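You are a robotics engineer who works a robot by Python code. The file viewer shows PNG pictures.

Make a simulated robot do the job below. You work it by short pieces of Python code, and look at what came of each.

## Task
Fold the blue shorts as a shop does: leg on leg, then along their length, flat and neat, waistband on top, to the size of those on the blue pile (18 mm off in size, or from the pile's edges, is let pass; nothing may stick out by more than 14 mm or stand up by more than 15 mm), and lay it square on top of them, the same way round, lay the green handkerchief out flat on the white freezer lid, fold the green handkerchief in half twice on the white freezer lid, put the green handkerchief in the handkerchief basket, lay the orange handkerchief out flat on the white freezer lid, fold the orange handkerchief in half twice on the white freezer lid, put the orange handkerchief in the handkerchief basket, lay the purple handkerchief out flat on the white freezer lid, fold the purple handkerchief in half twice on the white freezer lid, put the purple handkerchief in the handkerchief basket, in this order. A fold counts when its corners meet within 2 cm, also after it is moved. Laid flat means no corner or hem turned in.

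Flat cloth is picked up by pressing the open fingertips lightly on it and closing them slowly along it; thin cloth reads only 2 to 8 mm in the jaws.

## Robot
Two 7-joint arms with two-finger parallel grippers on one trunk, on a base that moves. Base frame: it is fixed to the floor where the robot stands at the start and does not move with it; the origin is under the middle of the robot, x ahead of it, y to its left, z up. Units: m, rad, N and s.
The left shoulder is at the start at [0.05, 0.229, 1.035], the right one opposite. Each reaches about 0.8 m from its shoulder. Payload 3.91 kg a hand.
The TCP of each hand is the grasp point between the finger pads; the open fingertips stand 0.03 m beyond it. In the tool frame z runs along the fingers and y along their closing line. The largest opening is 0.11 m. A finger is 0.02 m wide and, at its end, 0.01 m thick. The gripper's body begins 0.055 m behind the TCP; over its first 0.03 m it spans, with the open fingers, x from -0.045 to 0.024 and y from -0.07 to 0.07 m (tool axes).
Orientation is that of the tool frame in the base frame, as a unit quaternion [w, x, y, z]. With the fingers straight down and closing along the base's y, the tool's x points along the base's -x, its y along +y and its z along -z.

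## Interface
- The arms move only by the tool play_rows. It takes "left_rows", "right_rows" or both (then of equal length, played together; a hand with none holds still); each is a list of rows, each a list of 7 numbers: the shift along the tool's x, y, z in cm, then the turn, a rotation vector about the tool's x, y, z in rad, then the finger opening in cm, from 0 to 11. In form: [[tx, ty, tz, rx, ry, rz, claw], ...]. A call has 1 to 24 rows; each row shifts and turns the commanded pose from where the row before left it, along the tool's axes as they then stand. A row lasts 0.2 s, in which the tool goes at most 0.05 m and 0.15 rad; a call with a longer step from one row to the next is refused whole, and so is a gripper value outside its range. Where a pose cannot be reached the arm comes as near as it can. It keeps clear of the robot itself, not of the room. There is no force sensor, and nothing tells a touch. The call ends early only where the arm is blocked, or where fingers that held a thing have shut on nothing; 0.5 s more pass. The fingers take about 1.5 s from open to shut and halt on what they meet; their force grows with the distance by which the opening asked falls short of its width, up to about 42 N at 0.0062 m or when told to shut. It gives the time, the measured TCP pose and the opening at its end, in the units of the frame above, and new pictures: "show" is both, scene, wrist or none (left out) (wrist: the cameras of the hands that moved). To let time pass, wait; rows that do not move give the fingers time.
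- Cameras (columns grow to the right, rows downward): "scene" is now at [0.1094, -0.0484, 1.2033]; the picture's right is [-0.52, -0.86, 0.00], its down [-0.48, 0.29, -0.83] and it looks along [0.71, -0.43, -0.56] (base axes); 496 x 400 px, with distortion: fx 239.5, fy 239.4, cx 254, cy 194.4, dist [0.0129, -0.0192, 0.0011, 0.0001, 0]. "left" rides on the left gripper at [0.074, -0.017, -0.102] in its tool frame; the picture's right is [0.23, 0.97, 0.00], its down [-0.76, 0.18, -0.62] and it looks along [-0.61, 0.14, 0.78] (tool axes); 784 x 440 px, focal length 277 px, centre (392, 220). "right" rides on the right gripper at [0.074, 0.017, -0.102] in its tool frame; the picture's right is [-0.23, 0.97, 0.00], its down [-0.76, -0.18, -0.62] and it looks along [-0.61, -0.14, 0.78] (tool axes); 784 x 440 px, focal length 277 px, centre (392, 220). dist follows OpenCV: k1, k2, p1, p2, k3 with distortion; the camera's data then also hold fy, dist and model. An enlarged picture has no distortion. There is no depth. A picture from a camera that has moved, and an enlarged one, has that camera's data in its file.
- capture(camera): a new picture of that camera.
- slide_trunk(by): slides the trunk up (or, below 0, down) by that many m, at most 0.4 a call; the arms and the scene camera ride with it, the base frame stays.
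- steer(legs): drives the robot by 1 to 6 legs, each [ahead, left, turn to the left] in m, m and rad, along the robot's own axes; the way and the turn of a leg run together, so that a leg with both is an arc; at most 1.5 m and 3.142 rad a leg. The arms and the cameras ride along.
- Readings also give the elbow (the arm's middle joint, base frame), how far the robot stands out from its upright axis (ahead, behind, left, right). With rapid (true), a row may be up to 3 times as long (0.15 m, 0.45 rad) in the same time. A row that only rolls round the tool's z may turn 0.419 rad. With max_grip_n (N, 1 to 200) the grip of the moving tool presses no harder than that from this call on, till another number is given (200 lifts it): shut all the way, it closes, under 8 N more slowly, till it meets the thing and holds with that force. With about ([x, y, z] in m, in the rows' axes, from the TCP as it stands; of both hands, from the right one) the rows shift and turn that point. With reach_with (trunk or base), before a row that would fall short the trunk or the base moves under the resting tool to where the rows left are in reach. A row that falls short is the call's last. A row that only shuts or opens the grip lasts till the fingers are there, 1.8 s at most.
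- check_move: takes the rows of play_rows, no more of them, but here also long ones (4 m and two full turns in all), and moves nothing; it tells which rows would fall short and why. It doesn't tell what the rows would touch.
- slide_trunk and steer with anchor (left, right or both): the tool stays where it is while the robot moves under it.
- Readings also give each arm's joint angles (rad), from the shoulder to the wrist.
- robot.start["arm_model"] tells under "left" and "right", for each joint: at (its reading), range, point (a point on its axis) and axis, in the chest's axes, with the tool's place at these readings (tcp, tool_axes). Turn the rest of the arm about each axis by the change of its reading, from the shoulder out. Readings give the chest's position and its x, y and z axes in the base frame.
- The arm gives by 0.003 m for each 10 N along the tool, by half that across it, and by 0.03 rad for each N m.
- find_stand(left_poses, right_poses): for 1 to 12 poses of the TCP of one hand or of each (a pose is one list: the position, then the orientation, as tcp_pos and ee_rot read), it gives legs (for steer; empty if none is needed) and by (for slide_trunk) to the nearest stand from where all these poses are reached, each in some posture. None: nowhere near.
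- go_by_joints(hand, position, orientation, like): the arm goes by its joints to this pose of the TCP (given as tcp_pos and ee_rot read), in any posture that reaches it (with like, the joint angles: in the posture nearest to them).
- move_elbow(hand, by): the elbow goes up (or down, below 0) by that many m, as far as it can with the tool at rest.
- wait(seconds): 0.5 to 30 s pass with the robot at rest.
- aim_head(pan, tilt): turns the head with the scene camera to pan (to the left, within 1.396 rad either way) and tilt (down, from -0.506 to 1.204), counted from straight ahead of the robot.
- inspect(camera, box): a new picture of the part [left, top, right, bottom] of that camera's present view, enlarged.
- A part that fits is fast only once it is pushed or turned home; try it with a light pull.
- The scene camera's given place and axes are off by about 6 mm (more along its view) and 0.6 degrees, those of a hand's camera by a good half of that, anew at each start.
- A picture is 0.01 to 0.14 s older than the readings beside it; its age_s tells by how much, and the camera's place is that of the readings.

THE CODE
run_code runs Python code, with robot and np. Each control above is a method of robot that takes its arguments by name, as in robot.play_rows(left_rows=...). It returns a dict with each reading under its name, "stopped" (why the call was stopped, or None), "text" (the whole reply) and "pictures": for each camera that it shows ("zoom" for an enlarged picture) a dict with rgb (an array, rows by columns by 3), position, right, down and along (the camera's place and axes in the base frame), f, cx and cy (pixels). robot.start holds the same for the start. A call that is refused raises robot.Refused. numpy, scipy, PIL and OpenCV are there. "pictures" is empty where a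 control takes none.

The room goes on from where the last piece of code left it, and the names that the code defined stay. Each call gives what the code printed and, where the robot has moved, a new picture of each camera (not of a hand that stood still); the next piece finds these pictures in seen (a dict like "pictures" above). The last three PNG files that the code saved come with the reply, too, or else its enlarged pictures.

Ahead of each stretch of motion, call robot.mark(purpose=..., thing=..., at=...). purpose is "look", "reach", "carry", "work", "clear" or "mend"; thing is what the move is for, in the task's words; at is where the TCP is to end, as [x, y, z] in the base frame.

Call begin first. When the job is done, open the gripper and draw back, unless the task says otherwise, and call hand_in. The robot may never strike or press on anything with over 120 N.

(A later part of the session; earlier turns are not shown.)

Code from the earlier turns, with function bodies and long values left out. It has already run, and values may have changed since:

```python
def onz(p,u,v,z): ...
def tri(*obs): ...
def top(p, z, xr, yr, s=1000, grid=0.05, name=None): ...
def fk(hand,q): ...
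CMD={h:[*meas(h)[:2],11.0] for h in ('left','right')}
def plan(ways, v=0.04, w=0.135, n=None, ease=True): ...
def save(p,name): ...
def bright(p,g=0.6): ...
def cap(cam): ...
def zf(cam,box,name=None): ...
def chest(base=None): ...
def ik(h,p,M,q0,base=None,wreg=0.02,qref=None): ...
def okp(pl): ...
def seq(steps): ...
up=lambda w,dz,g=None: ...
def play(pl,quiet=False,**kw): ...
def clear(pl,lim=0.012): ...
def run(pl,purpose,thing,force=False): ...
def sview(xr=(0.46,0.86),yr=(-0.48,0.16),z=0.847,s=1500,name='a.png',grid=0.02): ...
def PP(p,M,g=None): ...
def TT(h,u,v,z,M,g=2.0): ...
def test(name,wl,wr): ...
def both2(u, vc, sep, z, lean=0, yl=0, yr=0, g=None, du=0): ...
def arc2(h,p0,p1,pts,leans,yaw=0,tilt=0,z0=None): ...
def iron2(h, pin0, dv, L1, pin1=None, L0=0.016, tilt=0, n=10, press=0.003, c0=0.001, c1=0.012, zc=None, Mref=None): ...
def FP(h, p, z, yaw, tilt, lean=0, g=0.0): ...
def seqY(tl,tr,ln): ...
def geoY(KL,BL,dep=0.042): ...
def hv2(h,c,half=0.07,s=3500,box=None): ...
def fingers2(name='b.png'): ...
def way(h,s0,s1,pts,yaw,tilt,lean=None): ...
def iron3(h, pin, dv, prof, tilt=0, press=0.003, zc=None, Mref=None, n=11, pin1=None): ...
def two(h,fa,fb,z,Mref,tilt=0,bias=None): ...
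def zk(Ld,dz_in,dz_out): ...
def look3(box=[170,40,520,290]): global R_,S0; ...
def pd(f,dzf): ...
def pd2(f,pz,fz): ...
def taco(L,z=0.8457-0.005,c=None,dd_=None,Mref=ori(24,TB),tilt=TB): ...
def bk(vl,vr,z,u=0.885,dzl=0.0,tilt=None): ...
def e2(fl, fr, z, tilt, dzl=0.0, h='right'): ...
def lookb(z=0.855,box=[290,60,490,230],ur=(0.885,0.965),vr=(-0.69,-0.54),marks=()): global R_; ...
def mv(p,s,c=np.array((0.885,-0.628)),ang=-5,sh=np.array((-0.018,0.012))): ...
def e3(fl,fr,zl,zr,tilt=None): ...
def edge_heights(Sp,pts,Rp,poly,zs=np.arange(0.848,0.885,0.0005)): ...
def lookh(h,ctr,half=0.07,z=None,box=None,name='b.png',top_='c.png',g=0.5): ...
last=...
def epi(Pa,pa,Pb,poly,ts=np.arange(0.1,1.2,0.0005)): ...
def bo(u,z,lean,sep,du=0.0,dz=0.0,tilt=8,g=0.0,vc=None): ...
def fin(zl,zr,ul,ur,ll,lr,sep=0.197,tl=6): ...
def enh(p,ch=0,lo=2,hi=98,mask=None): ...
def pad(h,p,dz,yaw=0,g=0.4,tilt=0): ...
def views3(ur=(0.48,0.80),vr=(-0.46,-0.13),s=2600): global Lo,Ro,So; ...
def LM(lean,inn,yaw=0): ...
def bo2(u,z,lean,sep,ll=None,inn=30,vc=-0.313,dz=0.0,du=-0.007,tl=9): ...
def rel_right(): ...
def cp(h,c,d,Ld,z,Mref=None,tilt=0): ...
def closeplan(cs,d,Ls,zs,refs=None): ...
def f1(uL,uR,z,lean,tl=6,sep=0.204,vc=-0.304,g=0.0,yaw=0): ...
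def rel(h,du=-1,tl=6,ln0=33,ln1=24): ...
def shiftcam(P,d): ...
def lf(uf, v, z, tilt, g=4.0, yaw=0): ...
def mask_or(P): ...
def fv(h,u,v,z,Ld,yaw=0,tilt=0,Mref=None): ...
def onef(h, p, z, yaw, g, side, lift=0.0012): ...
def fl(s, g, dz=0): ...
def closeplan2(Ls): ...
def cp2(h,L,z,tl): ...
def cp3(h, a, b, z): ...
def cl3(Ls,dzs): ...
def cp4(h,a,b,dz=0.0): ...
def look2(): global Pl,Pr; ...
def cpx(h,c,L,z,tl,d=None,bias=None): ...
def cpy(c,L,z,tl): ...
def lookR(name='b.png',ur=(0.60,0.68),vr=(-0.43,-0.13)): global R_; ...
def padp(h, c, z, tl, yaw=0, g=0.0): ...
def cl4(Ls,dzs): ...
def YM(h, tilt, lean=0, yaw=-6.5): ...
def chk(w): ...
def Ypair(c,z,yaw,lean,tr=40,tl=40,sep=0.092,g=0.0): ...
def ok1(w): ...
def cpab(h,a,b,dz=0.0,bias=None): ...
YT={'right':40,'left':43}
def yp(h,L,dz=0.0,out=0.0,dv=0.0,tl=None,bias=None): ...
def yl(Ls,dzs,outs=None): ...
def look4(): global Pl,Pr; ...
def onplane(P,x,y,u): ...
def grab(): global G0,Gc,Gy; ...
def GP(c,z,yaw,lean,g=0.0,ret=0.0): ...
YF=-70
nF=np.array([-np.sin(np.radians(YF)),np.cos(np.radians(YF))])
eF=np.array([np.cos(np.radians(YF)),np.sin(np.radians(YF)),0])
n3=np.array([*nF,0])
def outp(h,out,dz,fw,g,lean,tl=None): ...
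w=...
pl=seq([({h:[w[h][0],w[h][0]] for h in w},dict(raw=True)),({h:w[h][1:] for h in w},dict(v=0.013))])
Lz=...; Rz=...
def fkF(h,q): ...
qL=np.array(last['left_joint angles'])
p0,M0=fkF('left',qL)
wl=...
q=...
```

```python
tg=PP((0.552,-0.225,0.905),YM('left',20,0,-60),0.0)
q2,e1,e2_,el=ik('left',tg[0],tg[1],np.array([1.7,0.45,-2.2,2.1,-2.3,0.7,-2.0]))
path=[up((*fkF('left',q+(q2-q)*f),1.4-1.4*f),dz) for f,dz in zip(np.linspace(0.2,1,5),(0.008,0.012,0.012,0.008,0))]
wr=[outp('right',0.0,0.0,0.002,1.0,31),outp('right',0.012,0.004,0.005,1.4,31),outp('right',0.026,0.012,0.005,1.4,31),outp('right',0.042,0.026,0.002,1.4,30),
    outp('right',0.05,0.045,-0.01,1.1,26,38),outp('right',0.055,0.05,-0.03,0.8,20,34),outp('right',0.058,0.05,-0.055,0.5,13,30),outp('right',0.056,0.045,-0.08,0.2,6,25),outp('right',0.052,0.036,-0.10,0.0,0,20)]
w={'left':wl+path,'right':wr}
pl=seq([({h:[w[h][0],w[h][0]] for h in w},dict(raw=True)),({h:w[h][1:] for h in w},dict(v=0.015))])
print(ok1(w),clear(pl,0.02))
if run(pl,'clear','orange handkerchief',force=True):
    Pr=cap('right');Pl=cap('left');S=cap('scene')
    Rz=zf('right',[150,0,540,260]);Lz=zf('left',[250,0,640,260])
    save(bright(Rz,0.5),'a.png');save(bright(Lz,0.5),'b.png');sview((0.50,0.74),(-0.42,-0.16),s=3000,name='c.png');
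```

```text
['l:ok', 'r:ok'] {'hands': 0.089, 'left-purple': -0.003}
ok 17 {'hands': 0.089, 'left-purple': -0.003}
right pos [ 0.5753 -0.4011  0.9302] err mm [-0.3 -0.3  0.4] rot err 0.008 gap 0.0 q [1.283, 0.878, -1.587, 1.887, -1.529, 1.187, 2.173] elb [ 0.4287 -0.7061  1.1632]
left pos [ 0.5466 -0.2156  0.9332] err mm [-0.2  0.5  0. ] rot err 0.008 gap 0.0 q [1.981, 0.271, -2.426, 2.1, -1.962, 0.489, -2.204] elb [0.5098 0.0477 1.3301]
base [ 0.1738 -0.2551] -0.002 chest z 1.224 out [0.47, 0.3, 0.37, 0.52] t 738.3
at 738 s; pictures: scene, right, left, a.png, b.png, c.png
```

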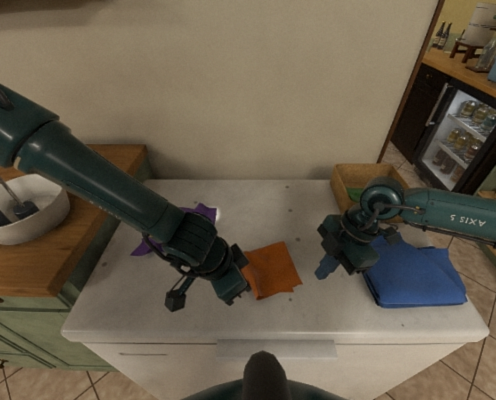

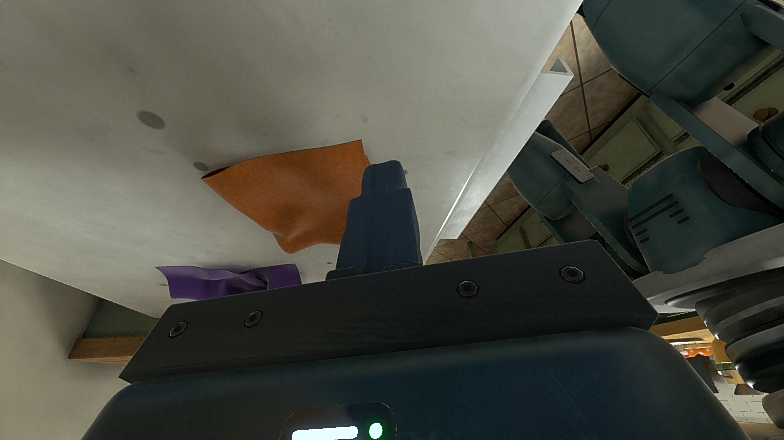

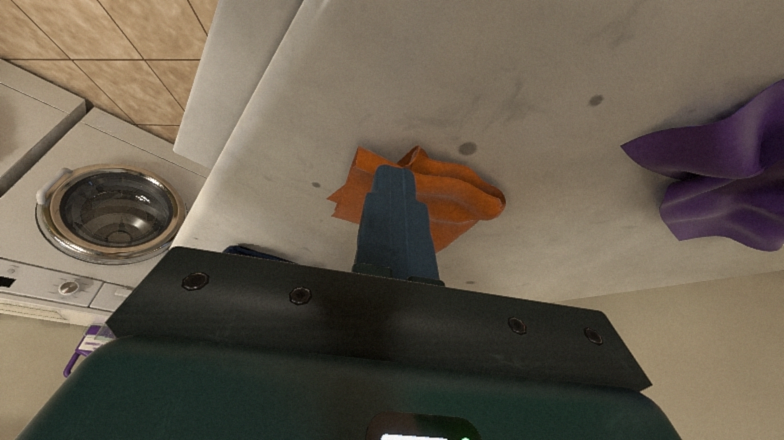

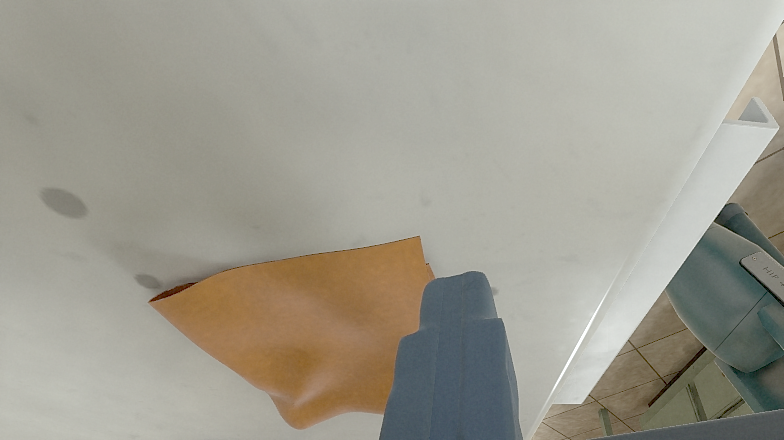

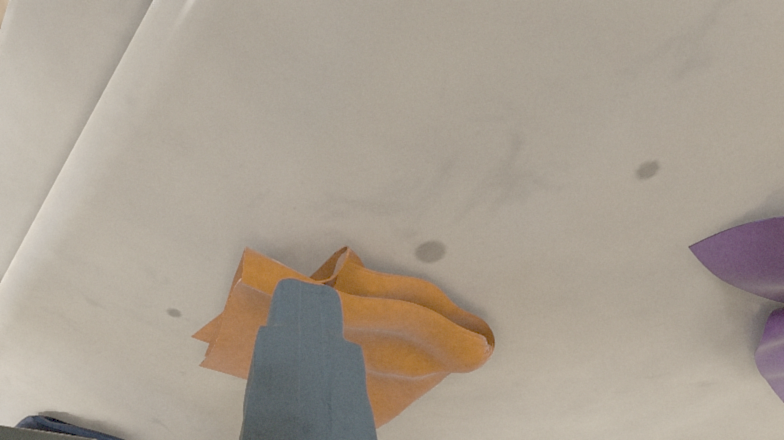

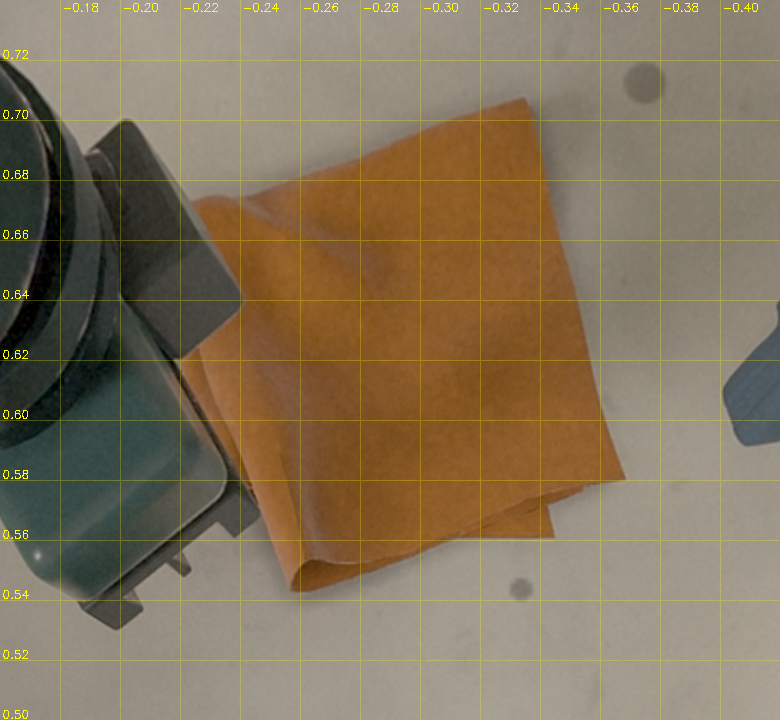

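```python
print('L tube corner',onz(Lz,246,248,0.856),'L NL',onz(Lz,191,337,0.855),'L FR',onz(Lz,200,365,0.856),'R FR',onz(Rz,420,236,0.846),'R NR',onz(Rz,429,263,0.846))
def padY(h,c,z,tl,yaw,lean=0):
    # c: contact (lowest edge) for tl>4, else pad centre
    M=YM(h,tl,lean,yaw);e=np.array([np.cos(np.radians(yaw)),np.sin(np.radians(yaw))]);s=1 if h=='right' else -1
    cc=np.array(c)-(s*e*0.009*np.cos(np.radians(tl)) if tl>4 else 0)
    return PP((*cc,z+0.009*np.sin(np.radians(tl))),M,0.0)
pR=np.array([0.559,-0.335]);pL=np.array([0.553,-0.266])
for tl in (20,25,30):
    w={'right':[padY('right',pR,0.853,0,-88,0)],'left':[padY('left',pL,0.875,tl,-72)]}
    print(tl,clear(w),ok1(w))
```

```text
L tube corner [ 0.5459 -0.2581  0.856 ] L NL [ 0.5639 -0.3339  0.855 ] L FR [ 0.5819 -0.3536  0.856 ] R FR [ 0.5839 -0.3672  0.846 ] R NR [ 0.5793 -0.3517  0.846 ]
20 {'hands': -0.008} ['r:ok', 'l:ok']
25 {'hands': -0.006} ['r:ok', 'l:ok']
30 {'hands': 0.002} ['r:ok', 'l:ok']
at 738 s; pictures: scene
```

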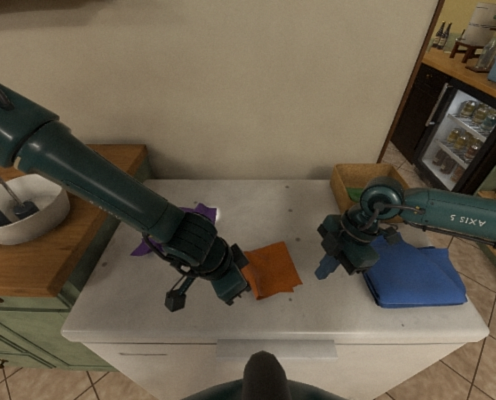

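```python
for tr,tl,yr,yl_ in ((3,28,-80,-80),(3,32,-80,-80),(4,30,-85,-80),(3,32,-88,-75),(4,35,-88,-72)):
    w={'right':[padY('right',pR,0.843,tr,yr,2)],'left':[padY('left',pL,0.853,tl,yl_)]}
    print(tr,tl,yr,yl_,clear(w),ok1(w))
```

```text
3 28 -80 -80 {'hands': 0.013} ['r:ok', 'l:ok']
3 32 -80 -80 {'hands': 0.02} ['r:ok', 'l:ok']
4 30 -85 -80 {'hands': 0.018} ['r:ok', 'l:ok']
3 32 -88 -75 {'hands': 0.017} ['r:ok', 'l:ok']
4 35 -88 -72 {'hands': 0.023} ['r:ok', 'l:ok']
at 738 s; pictures: scene
```

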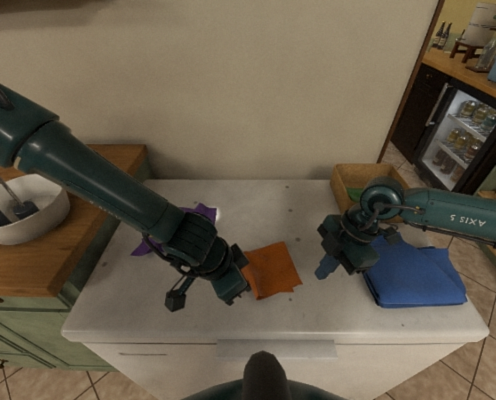

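```python
pR=np.array([0.559,-0.334]);pL=np.array([0.553,-0.268])
w={'right':[padY('right',pR+[0.002,-0.02],0.875,8,-80,1),padY('right',pR,0.858,2,-86,2),padY('right',pR,0.851,2,-86,2)],
   'left':[padY('left',pL+[-0.001,0.02],0.892,26,-70),padY('left',pL,0.881,30,-76),padY('left',pL,0.873,30,-76)]}
run(plan(w,v=0.014),'mend','orange handkerchief (square the halves)')
def look5():
    global Rz,Lz
    Rz=zf('right',[230,70,520,260]);Lz=zf('left',[270,70,560,260])
    save(bright(Rz,0.5),'a.png');save(bright(Lz,0.5),'b.png');sview((0.50,0.74),(-0.42,-0.16),s=3000,name='c.png');
look5()
```

```text
ok 7 {'hands': 0.006}
right pos [ 0.5599 -0.3348  0.8816] err mm [-0.2  0.2  0.3] rot err 0.003 gap 0.0 q [1.278, 0.538, -1.724, 1.847, -1.857, 1.333, 2.854] elb [ 0.4881 -0.6217  1.1422]
left pos [ 0.5501 -0.2603  0.9034] err mm [-1.2  0.7 -0.1] rot err 0.004 gap 0.0 q [1.759, 0.307, -2.337, 1.972, -2.105, 0.377, -2.477] elb [0.5235 0.0568 1.267 ]
base [ 0.1739 -0.255 ] -0.002 chest z 1.2245 out [0.45, 0.3, 0.38, 0.43] t 740.2
at 740 s; pictures: scene, right, left, a.png, b.png, c.png
```

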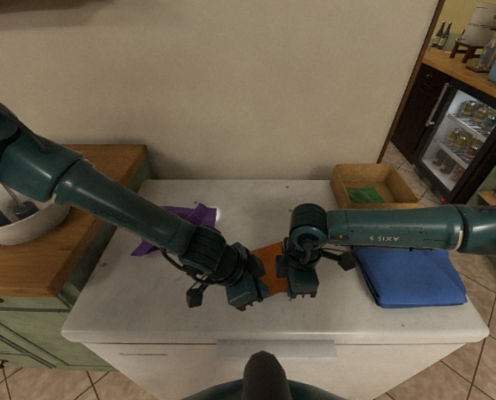

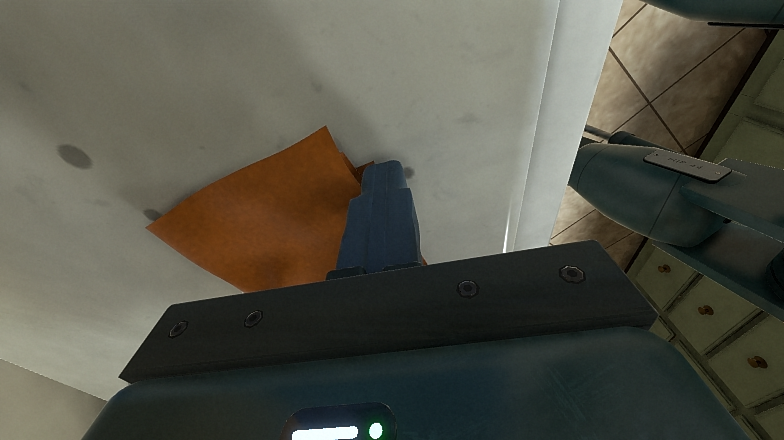

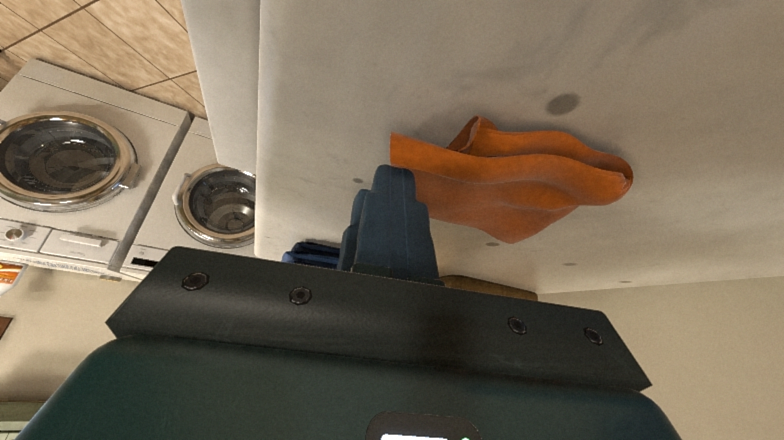

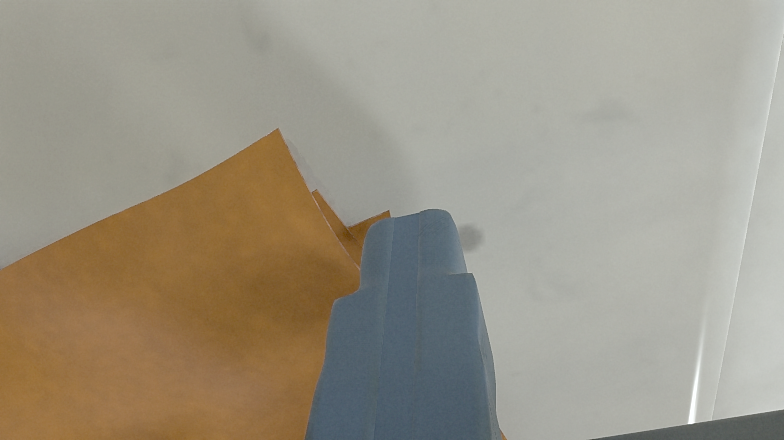

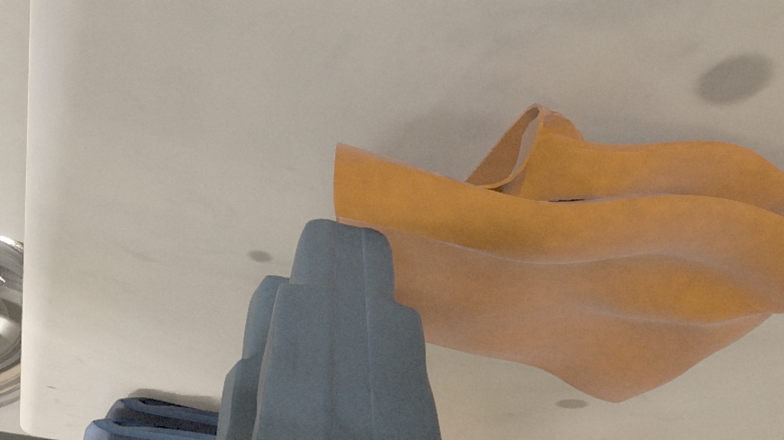

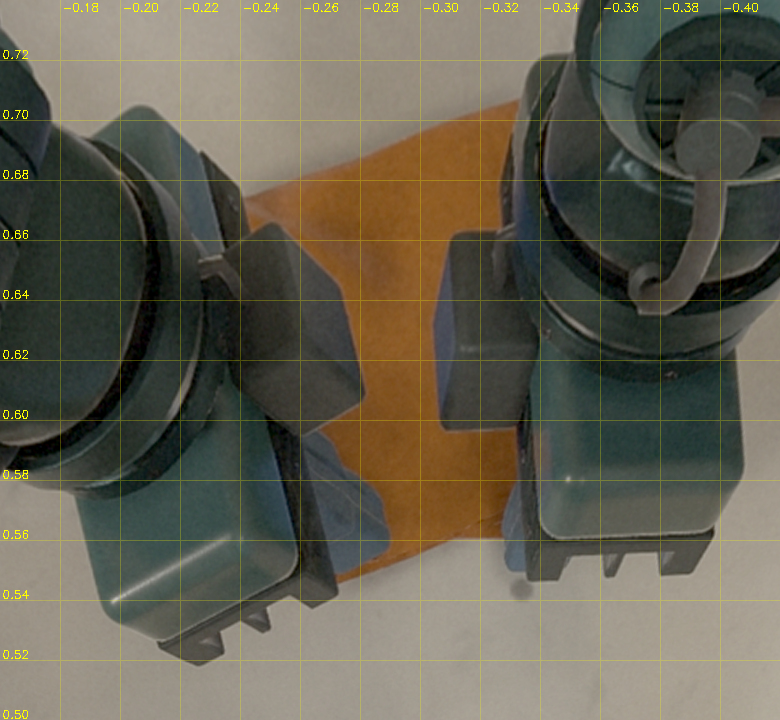

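```python
pR=np.array([0.560,-0.334]);pL=np.array([0.556,-0.267]);zr=0.8422;zl=0.851
pl={'right':[padY('right',pR,0.847,2,-86,2),padY('right',pR,zr,2,-86,2),padY('right',pR,zr,2,-86,2),padY('right',pR,zr,2,-86,2)],
    'left':[padY('left',pL,0.866,30,-76),padY('left',pL,0.858,30,-76),padY('left',pL,zl,30,-76),padY('left',pL,zl,30,-76)]}
for f in (0.25,0.5,0.75,1.0):
    pl['right'].append(pl['right'][-1]);pl['left'].append(padY('left',pL+f*np.array([0.002,0.016]),zl,30,-76-6*f))
print(okp(pl),clear(pl));play(pl)
look5()
for nm,P in (('R',Rz),): pass
```

```text
ok {'hands': 0.007}
right pos [ 0.5607 -0.3342  0.876 ] err mm [-0.5  0.7  3.5] rot err 0.003 gap 0.0 q [1.267, 0.532, -1.728, 1.833, -1.869, 1.323, 2.848] elb [ 0.488  -0.621   1.1389]
left pos [ 0.5559 -0.245   0.8845] err mm [-1.1 -1.2  3. ] rot err 0.011 gap 0.0 q [1.789, 0.265, -2.466, 1.913, -2.044, 0.204, -2.616] elb [0.5248 0.0466 1.2749]
base [ 0.1739 -0.255 ] -0.002 chest z 1.2244 out [0.45, 0.3, 0.36, 0.43] t 742.3
at 742 s; pictures: scene, right, left, a.png, b.png, c.png
```

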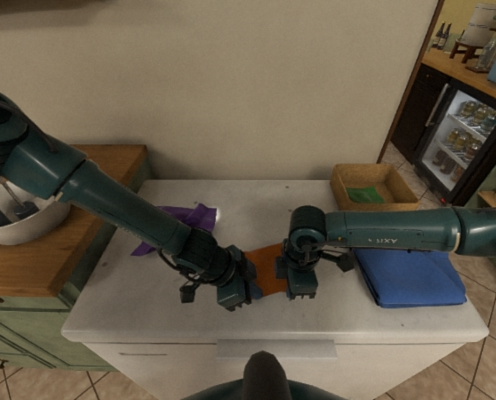

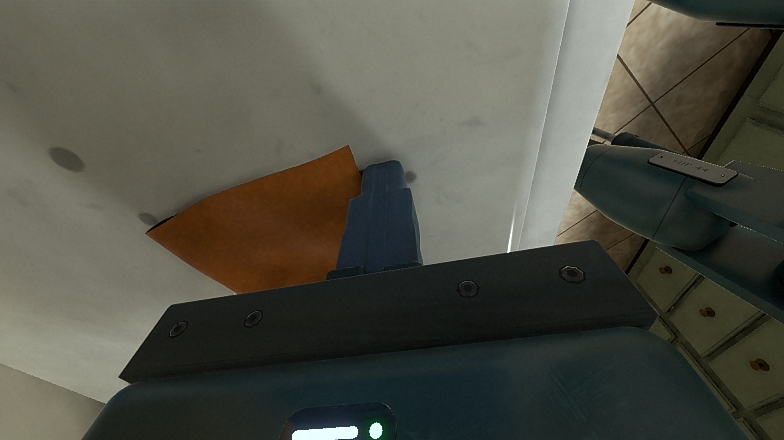

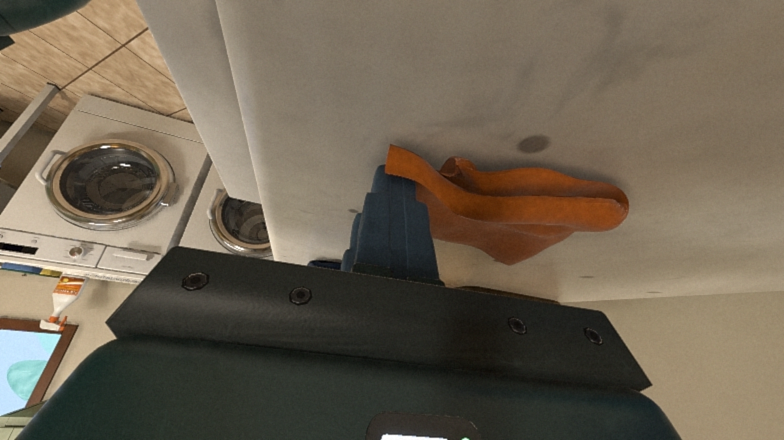

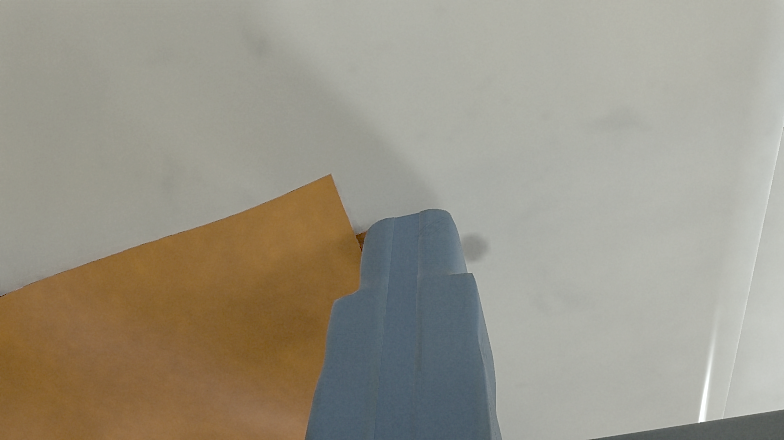

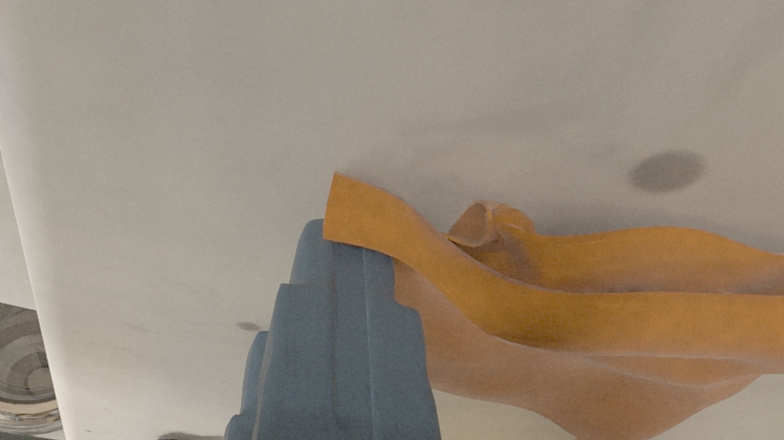

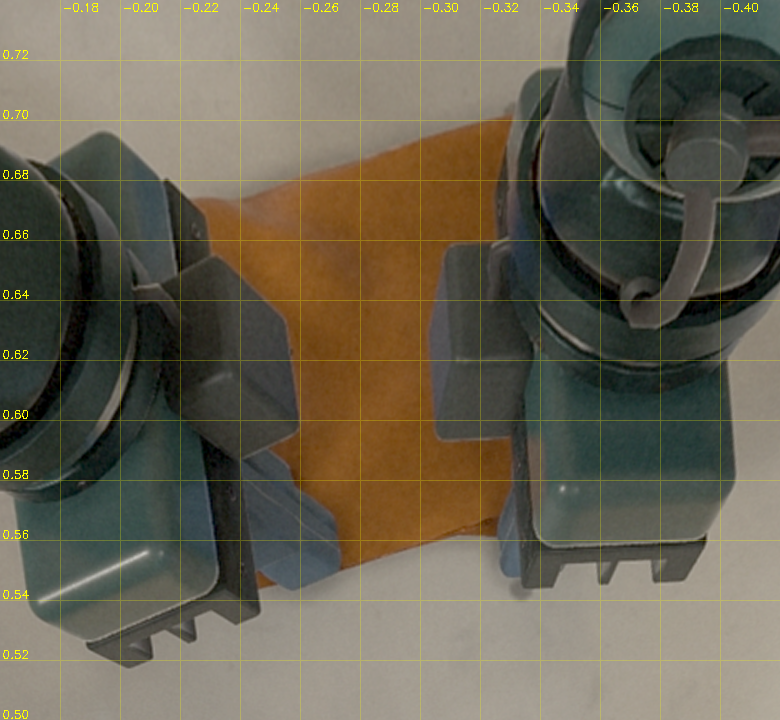

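```python
print('FR',onz(Rz,331,174,0.8475),onz(Rz,331,174,0.850),'NL edge',onz(Rz,360,233,0.846))
top(bright(Rz,0.5),0.847,(0.54,0.62),(-0.39,-0.29),s=8000,grid=0.01,name='a.png');
```

```text
FR [ 0.5747 -0.3562  0.8475] [ 0.5742 -0.3573  0.85  ] NL edge [ 0.5722 -0.3404  0.846 ]
at 742 s; pictures: a.png
```

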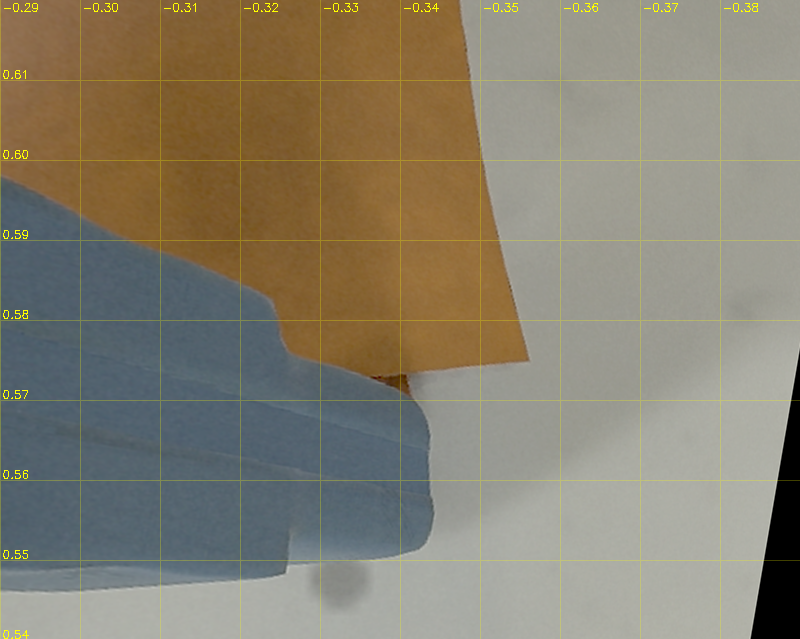

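```python
p1=pL+np.array([0.002,0.016])
pl={'left':[padY('left',p1+f*np.array([0.002,0.0085]),zl,30,-82-1*f) for f in (0.5,1.0)]}
print(okp(pl));play(pl)
look5()
top(bright(Rz,0.5),0.847,(0.54,0.62),(-0.39,-0.29),s=8000,grid=0.01,name='a.png');
```

```text
ok
left pos [ 0.5576 -0.2369  0.8843] err mm [-1.5 -1.6  2.8] rot err 0.009 gap 0.0 q [1.822, 0.253, -2.517, 1.913, -2.011, 0.148, -2.648] elb [0.524  0.0432 1.2839]
base [ 0.1739 -0.255 ] -0.002 chest z 1.2244 out [0.45, 0.3, 0.36, 0.43] t 743.1
at 743 s; pictures: scene, left, b.png, c.png, a.png
```

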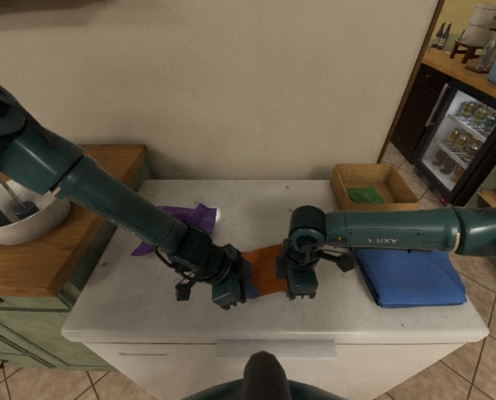

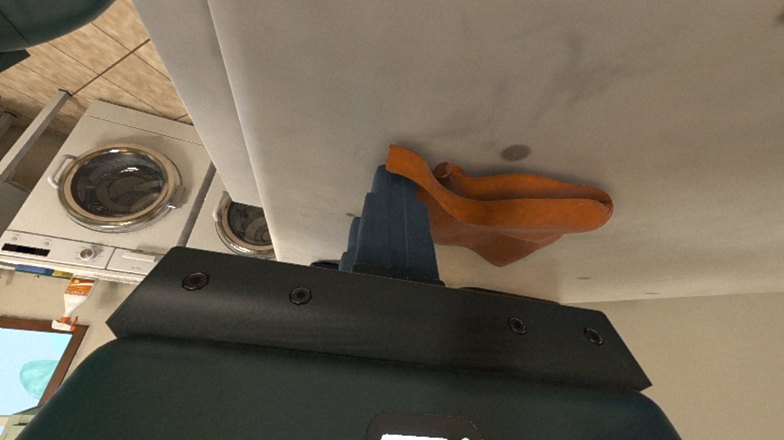

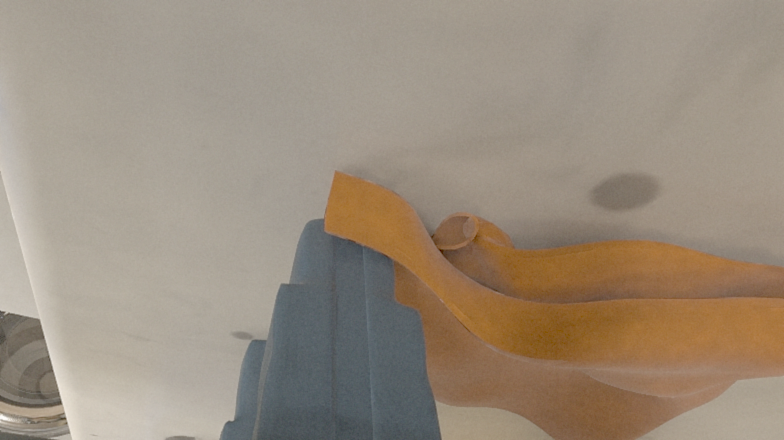

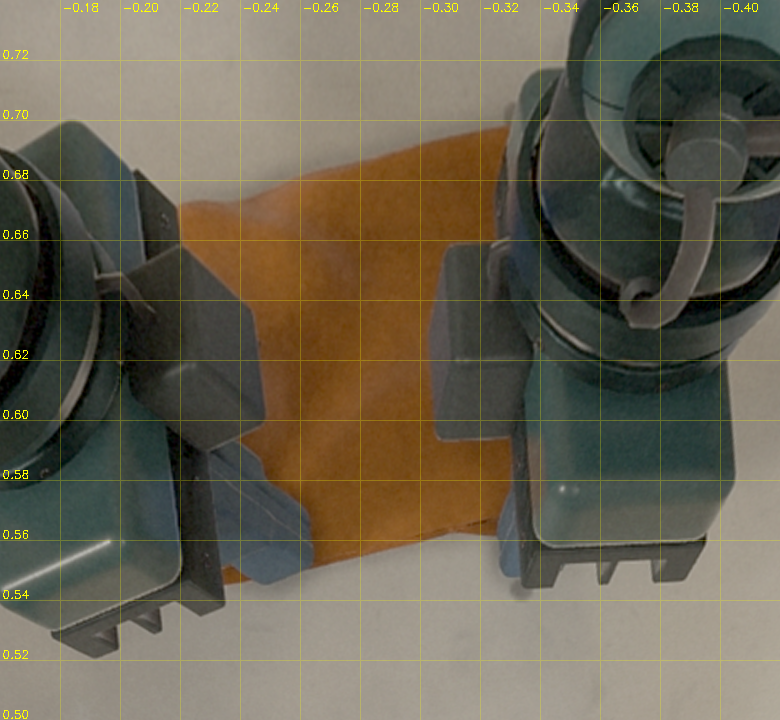

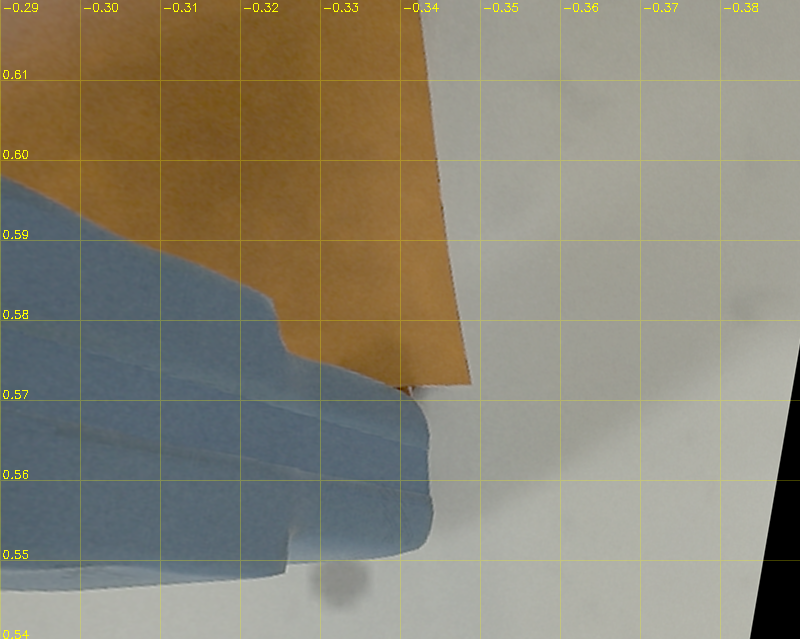

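```python
p2=p1+np.array([0.002,0.0085])
w={'left':[padY('left',p2+[0,-0.002],0.862,30,-83),padY('left',p2+[0,0.004],0.885,27,-78),padY('left',(0.575,-0.185),0.905,20,-65)],
   'right':[padY('right',pR+[-0.002,0],0.854,2,-86,2),padY('right',pR+[-0.008,-0.008],0.875,6,-84,1),padY('right',(0.535,-0.375),0.895,15,-80,0)]}
run(plan(w,v=0.014),'clear','orange handkerchief')
Rz=zf('right',[150,70,440,280]);Lz=zf('left',[270,70,560,280])
save(bright(Rz,0.5),'a.png');save(bright(Lz,0.5),'b.png');sview((0.50,0.74),(-0.42,-0.16),s=3000,name='c.png');
Pr=cap('right');Pl=cap('left')
```

```text
ok 7 {'hands': 0.033}
left pos [ 0.5736 -0.1832  0.9355] err mm [-0.7  0.1 -0.8] rot err 0.004 gap 0.0 q [1.95, 0.429, -2.403, 2.039, -1.726, 0.51, -2.67] elb [0.4985 0.0948 1.315 ]
right pos [ 0.5342 -0.3738  0.9268] err mm [-0.6  0.3  0.5] rot err 0.004 gap 0.0 q [1.297, 0.843, -1.648, 2.086, -1.745, 1.19, 2.635] elb [ 0.4366 -0.6981  1.1609]
base [ 0.1739 -0.255 ] -0.002 chest z 1.2224 out [0.45, 0.3, 0.42, 0.51] t 745.1
at 745 s; pictures: scene, right, left, a.png, b.png, c.png
```

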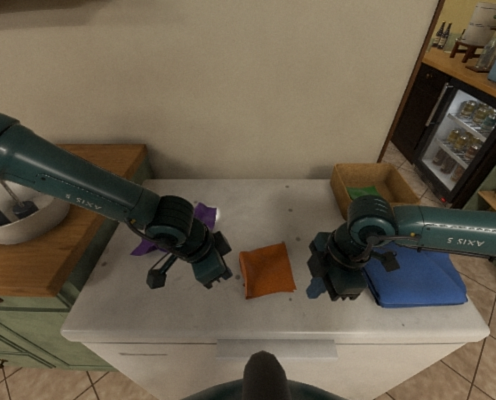

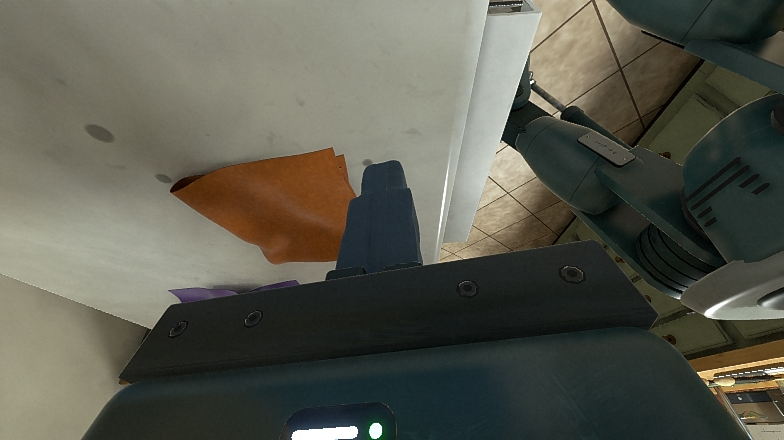

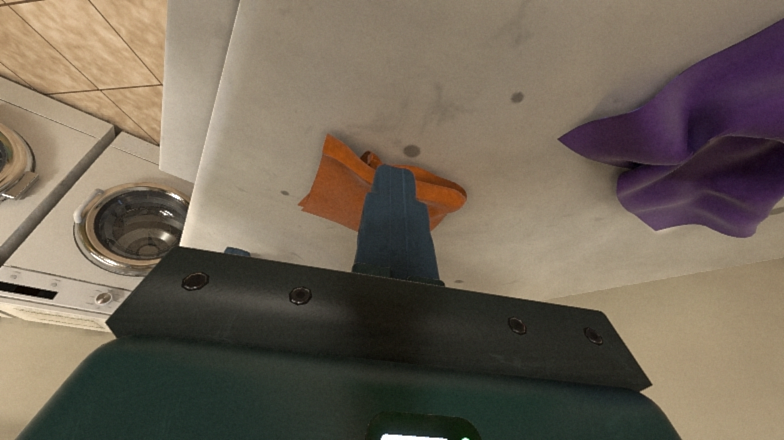

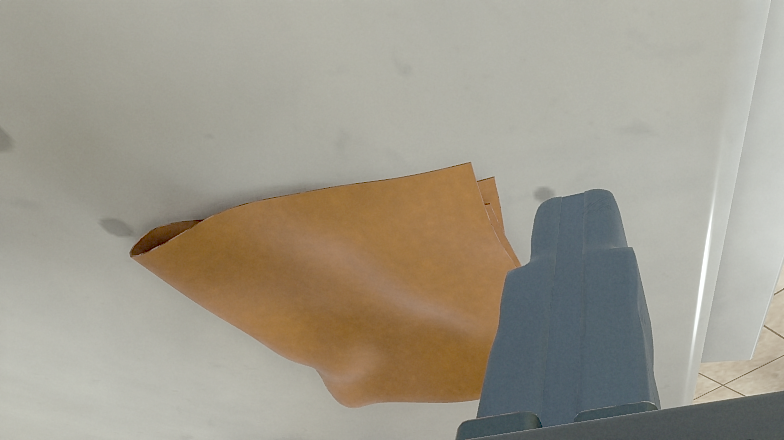

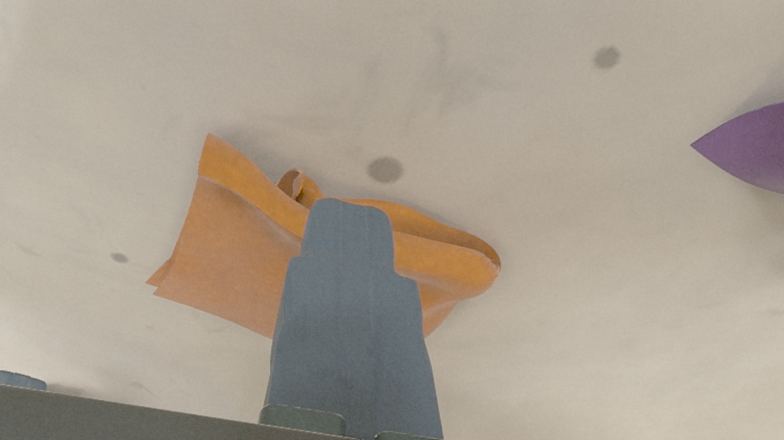

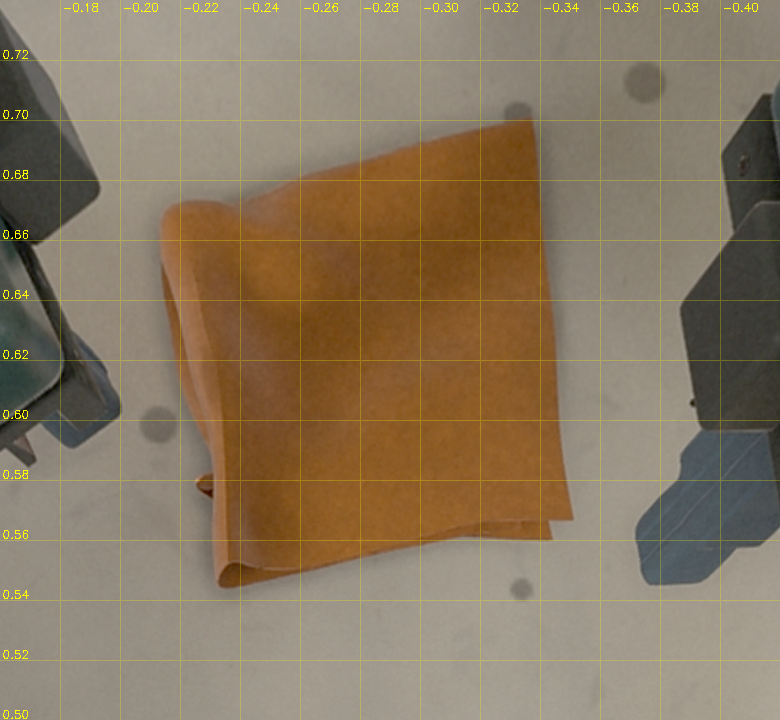

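```python
Lz=zf('left',[320,120,420,200]);save(bright(Lz,0.45),'a.png')
Sz=zf('scene',[232,268,262,302]);save(bright(Sz,0.55),'b.png')
Rh=zf('right',[420,0,580,260]);save(bright(Rh,0.6),'c.png')
```

```text
at 745 s; pictures: a.png, b.png, c.png
```

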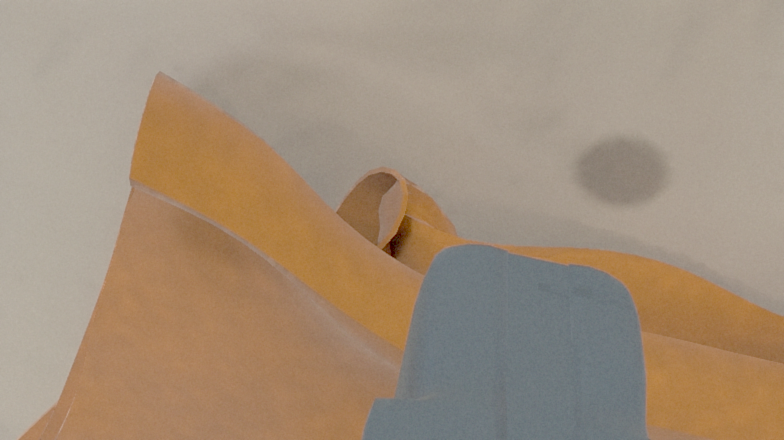

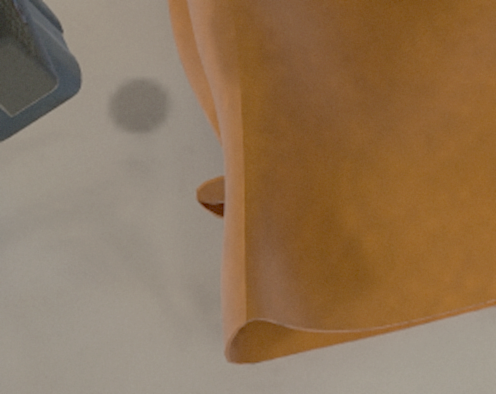

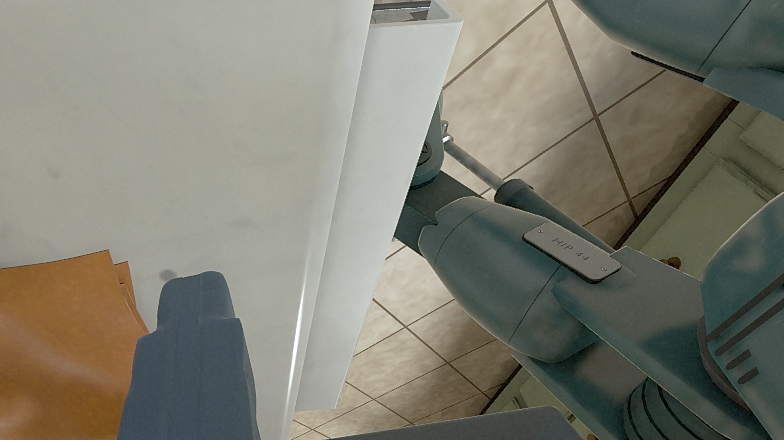

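```python
Sl=shiftcam(Sz,[0.003,0.009,0.009])
print('cuff tip',tri((Lz,385,170),(Sl,197,193)),'top end',tri((Lz,160,72),(Sl,232,362)),'dot',tri((Lz,622,170),(Sl,139,105)))
def SW(far,L,z,yaw,tl,rise=0.0):
    # left hand, closing along n; far finger centre fixed at far, near finger L behind it and higher by rise
    n=np.array([-np.sin(np.radians(yaw)),np.cos(np.radians(yaw))]);ln=np.degrees(np.arcsin(rise/max(L,0.01)))
    c=np.array(far)-n*L/2
    return PP((*c,z+rise/2+0.009*np.sin(np.radians(tl))),YM('left',tl,ln,yaw),max(0,(L-0.01)*100))
q=SW((0.61,-0.221),0.05,0.854,-78,6,0.003);print(q[0]+q[1]@[0,0.025,0.03],q[0]+q[1]@[0,-0.025,0.03])
for yaw,tl in ((-80,5),(-76,8),(-72,8)):
    print(yaw,tl,ok1({'left':[SW((0.61,-0.221),0.01,0.89,yaw,tl),SW((0.61,-0.221),0.01,0.851,yaw,tl),SW((0.61,-0.221),0.07,0.851,yaw,tl,0.003)]}))
```

```text
cuff tip (array([ 0.5748, -0.217 ,  0.8665]), [0.0013, 0.0013]) top end (array([ 0.5454, -0.2248,  0.8618]), [0.0009, 0.0009]) dot (array([ 0.6007, -0.204 ,  0.8572]), [0.0, 0.0])
[ 0.61   -0.221   0.8549] [ 0.5611 -0.2314  0.8579]
-80 5 ['l:row 1, 2, 3 (row 1: joint 7 at its end (1 is at the shoulder); short b']
-76 8 ['l:row 1, 2, 3 (row 1: joint 7 at its end (1 is at the shoulder); short b']
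-72 8 ['l:ok']
at 745 s; pictures: scene
```

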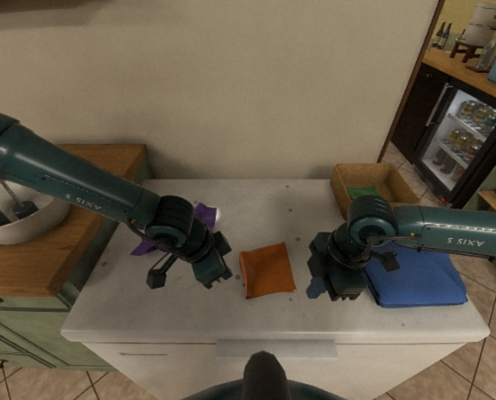

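```python
def SR(far,L,z,yaw=-86,tl=3,rise=0.0):
    n=np.array([-np.sin(np.radians(yaw)),np.cos(np.radians(yaw))]);ln=np.degrees(np.arcsin(rise/max(L,0.01)))
    c=np.array(far)-n*L/2
    return PP((*c,z+rise/2+0.009*np.sin(np.radians(tl))),YM('right',tl,ln,yaw),max(0,(L-0.01)*100))
far=np.array([0.609,-0.229])
q=SR(far,0.05,0.846,rise=0.003);print(q[0]+q[1]@[0,0.025,0.03],q[0]+q[1]@[0,-0.025,0.03])
w={'right':[SR((0.575,-0.30),0.01,0.898,-83,8),SR(far+[0,-0.008],0.01,0.893),SR(far,0.01,0.876)],
   'left':[padY('left',(0.572,-0.155),0.90,26,-68),padY('left',(0.568,-0.135),0.888,32,-72),padY('left',(0.566,-0.13),0.882,34,-74)]}
run(plan(w,v=0.022),'mend','orange handkerchief (unroll the cuff)')
Lz=zf('left',[270,100,520,250]);save(bright(Lz,0.45),'a.png')
```

```text
[ 0.5592 -0.2325  0.8495] [ 0.609  -0.229   0.8465]
left hand would fall short: row 8 (row 8: joint 3, 7 at its end (1 is at the shoulder); short by 0.004 m and 0.017 rad; another posture of the arm rea 8 {'hands': 0.053}
NOT RUN
at 745 s; pictures: scene, a.png
```

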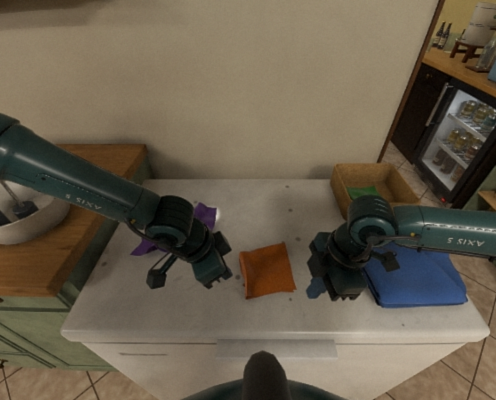

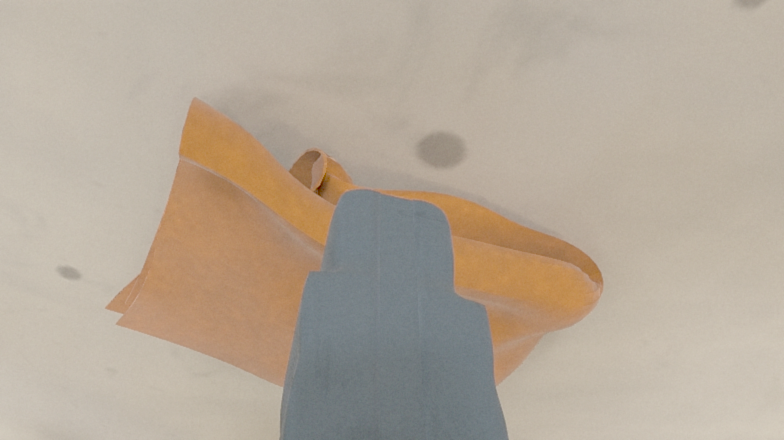

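```python
lp=lambda c,z,tl,yaw,g:(lambda q:(q[0],q[1],g))(padY('left',c,z,tl,yaw))
w={'right':[SR((0.575,-0.30),0.01,0.898,-83,8),SR(far+[0,-0.008],0.01,0.893),SR(far,0.01,0.876)],
   'left':[lp((0.568,-0.165),0.902,22,-62,3),lp((0.56,-0.155),0.897,24,-60,6),lp((0.555,-0.15),0.893,25,-58,7)]}
run(plan(w,v=0.022),'mend','orange handkerchief (unroll the cuff)')
Lz=zf('left',[290,90,540,240]);save(bright(Lz,0.45),'a.png')
```

```text
ok 8 {'hands': 0.028}
right pos [ 0.604 -0.231  0.906] err mm [-0.1 -0.  -0.4] rot err 0.003 gap 0.0 q [1.335, 0.208, -1.681, 1.534, -1.78, 1.356, 2.852] elb [ 0.5232 -0.5247  1.1491]
left pos [ 0.551  -0.145   0.9237] err mm [-1.6  1.1 -0.3] rot err 0.003 gap 0.0696 q [1.778, 0.723, -2.297, 2.19, -2.122, 0.635, -2.447] elb [0.4665 0.1713 1.26  ]
base [ 0.1739 -0.255 ] -0.002 chest z 1.2236 out [0.49, 0.3, 0.5, 0.33] t 747.7
at 748 s; pictures: scene, right, left, a.png
```

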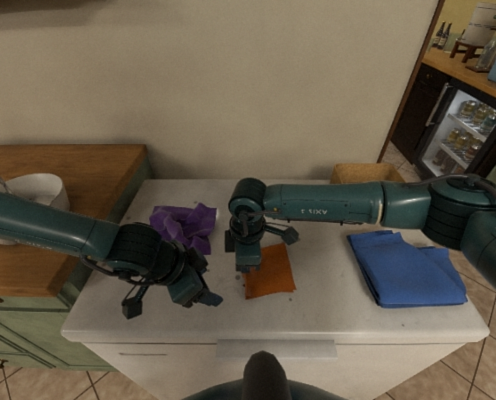

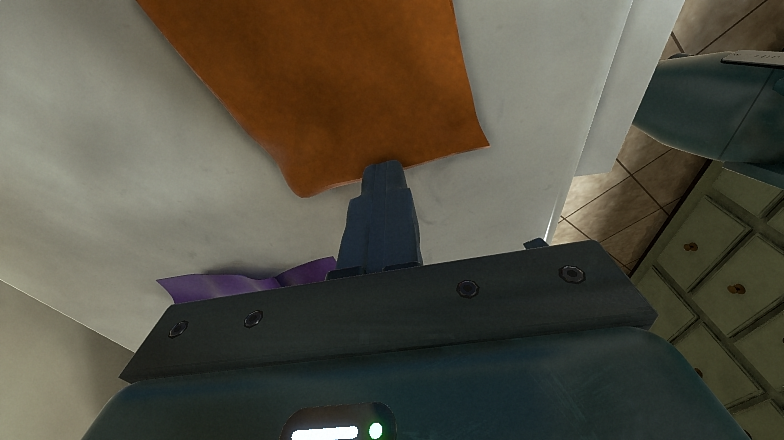

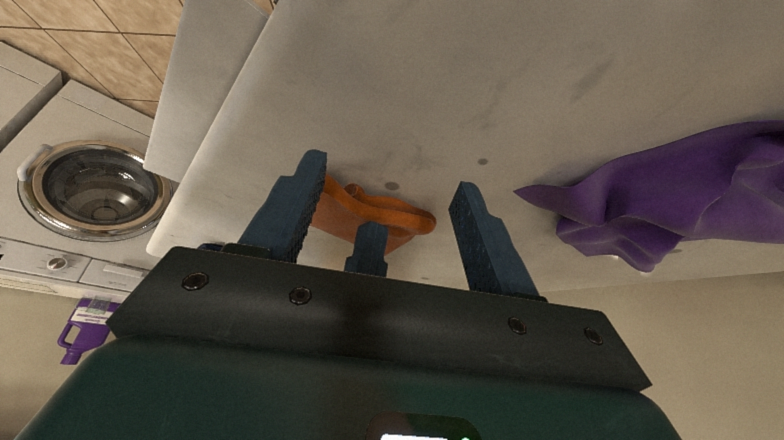

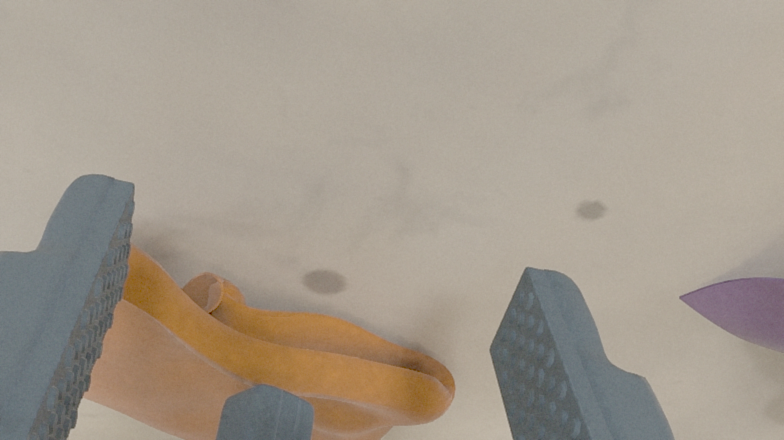

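```python
play({'right':[SR(far,0.01,z) for z in (0.868,0.859,0.851,0.8452,0.8452)]})
def look6():
    global Lz,Rz
    Lz=zf('left',[310,140,460,250]);save(bright(Lz,0.45),'a.png');sview((0.50,0.74),(-0.42,-0.16),s=3000,name='c.png')
    Rz=zf('right',[250,0,560,230]);save(bright(Rz,0.5),'b.png')
look6()
```

```text
right pos [ 0.6043 -0.2309  0.8772] err mm [0.2 0.1 1.6] rot err 0.003 gap 0.0 q [1.286, 0.194, -1.709, 1.485, -1.82, 1.311, 2.834] elb [ 0.5198 -0.5207  1.1341]
base [ 0.1739 -0.255 ] -0.002 chest z 1.2237 out [0.49, 0.3, 0.5, 0.33] t 748.9
at 749 s; pictures: scene, right, a.png, c.png, b.png
```

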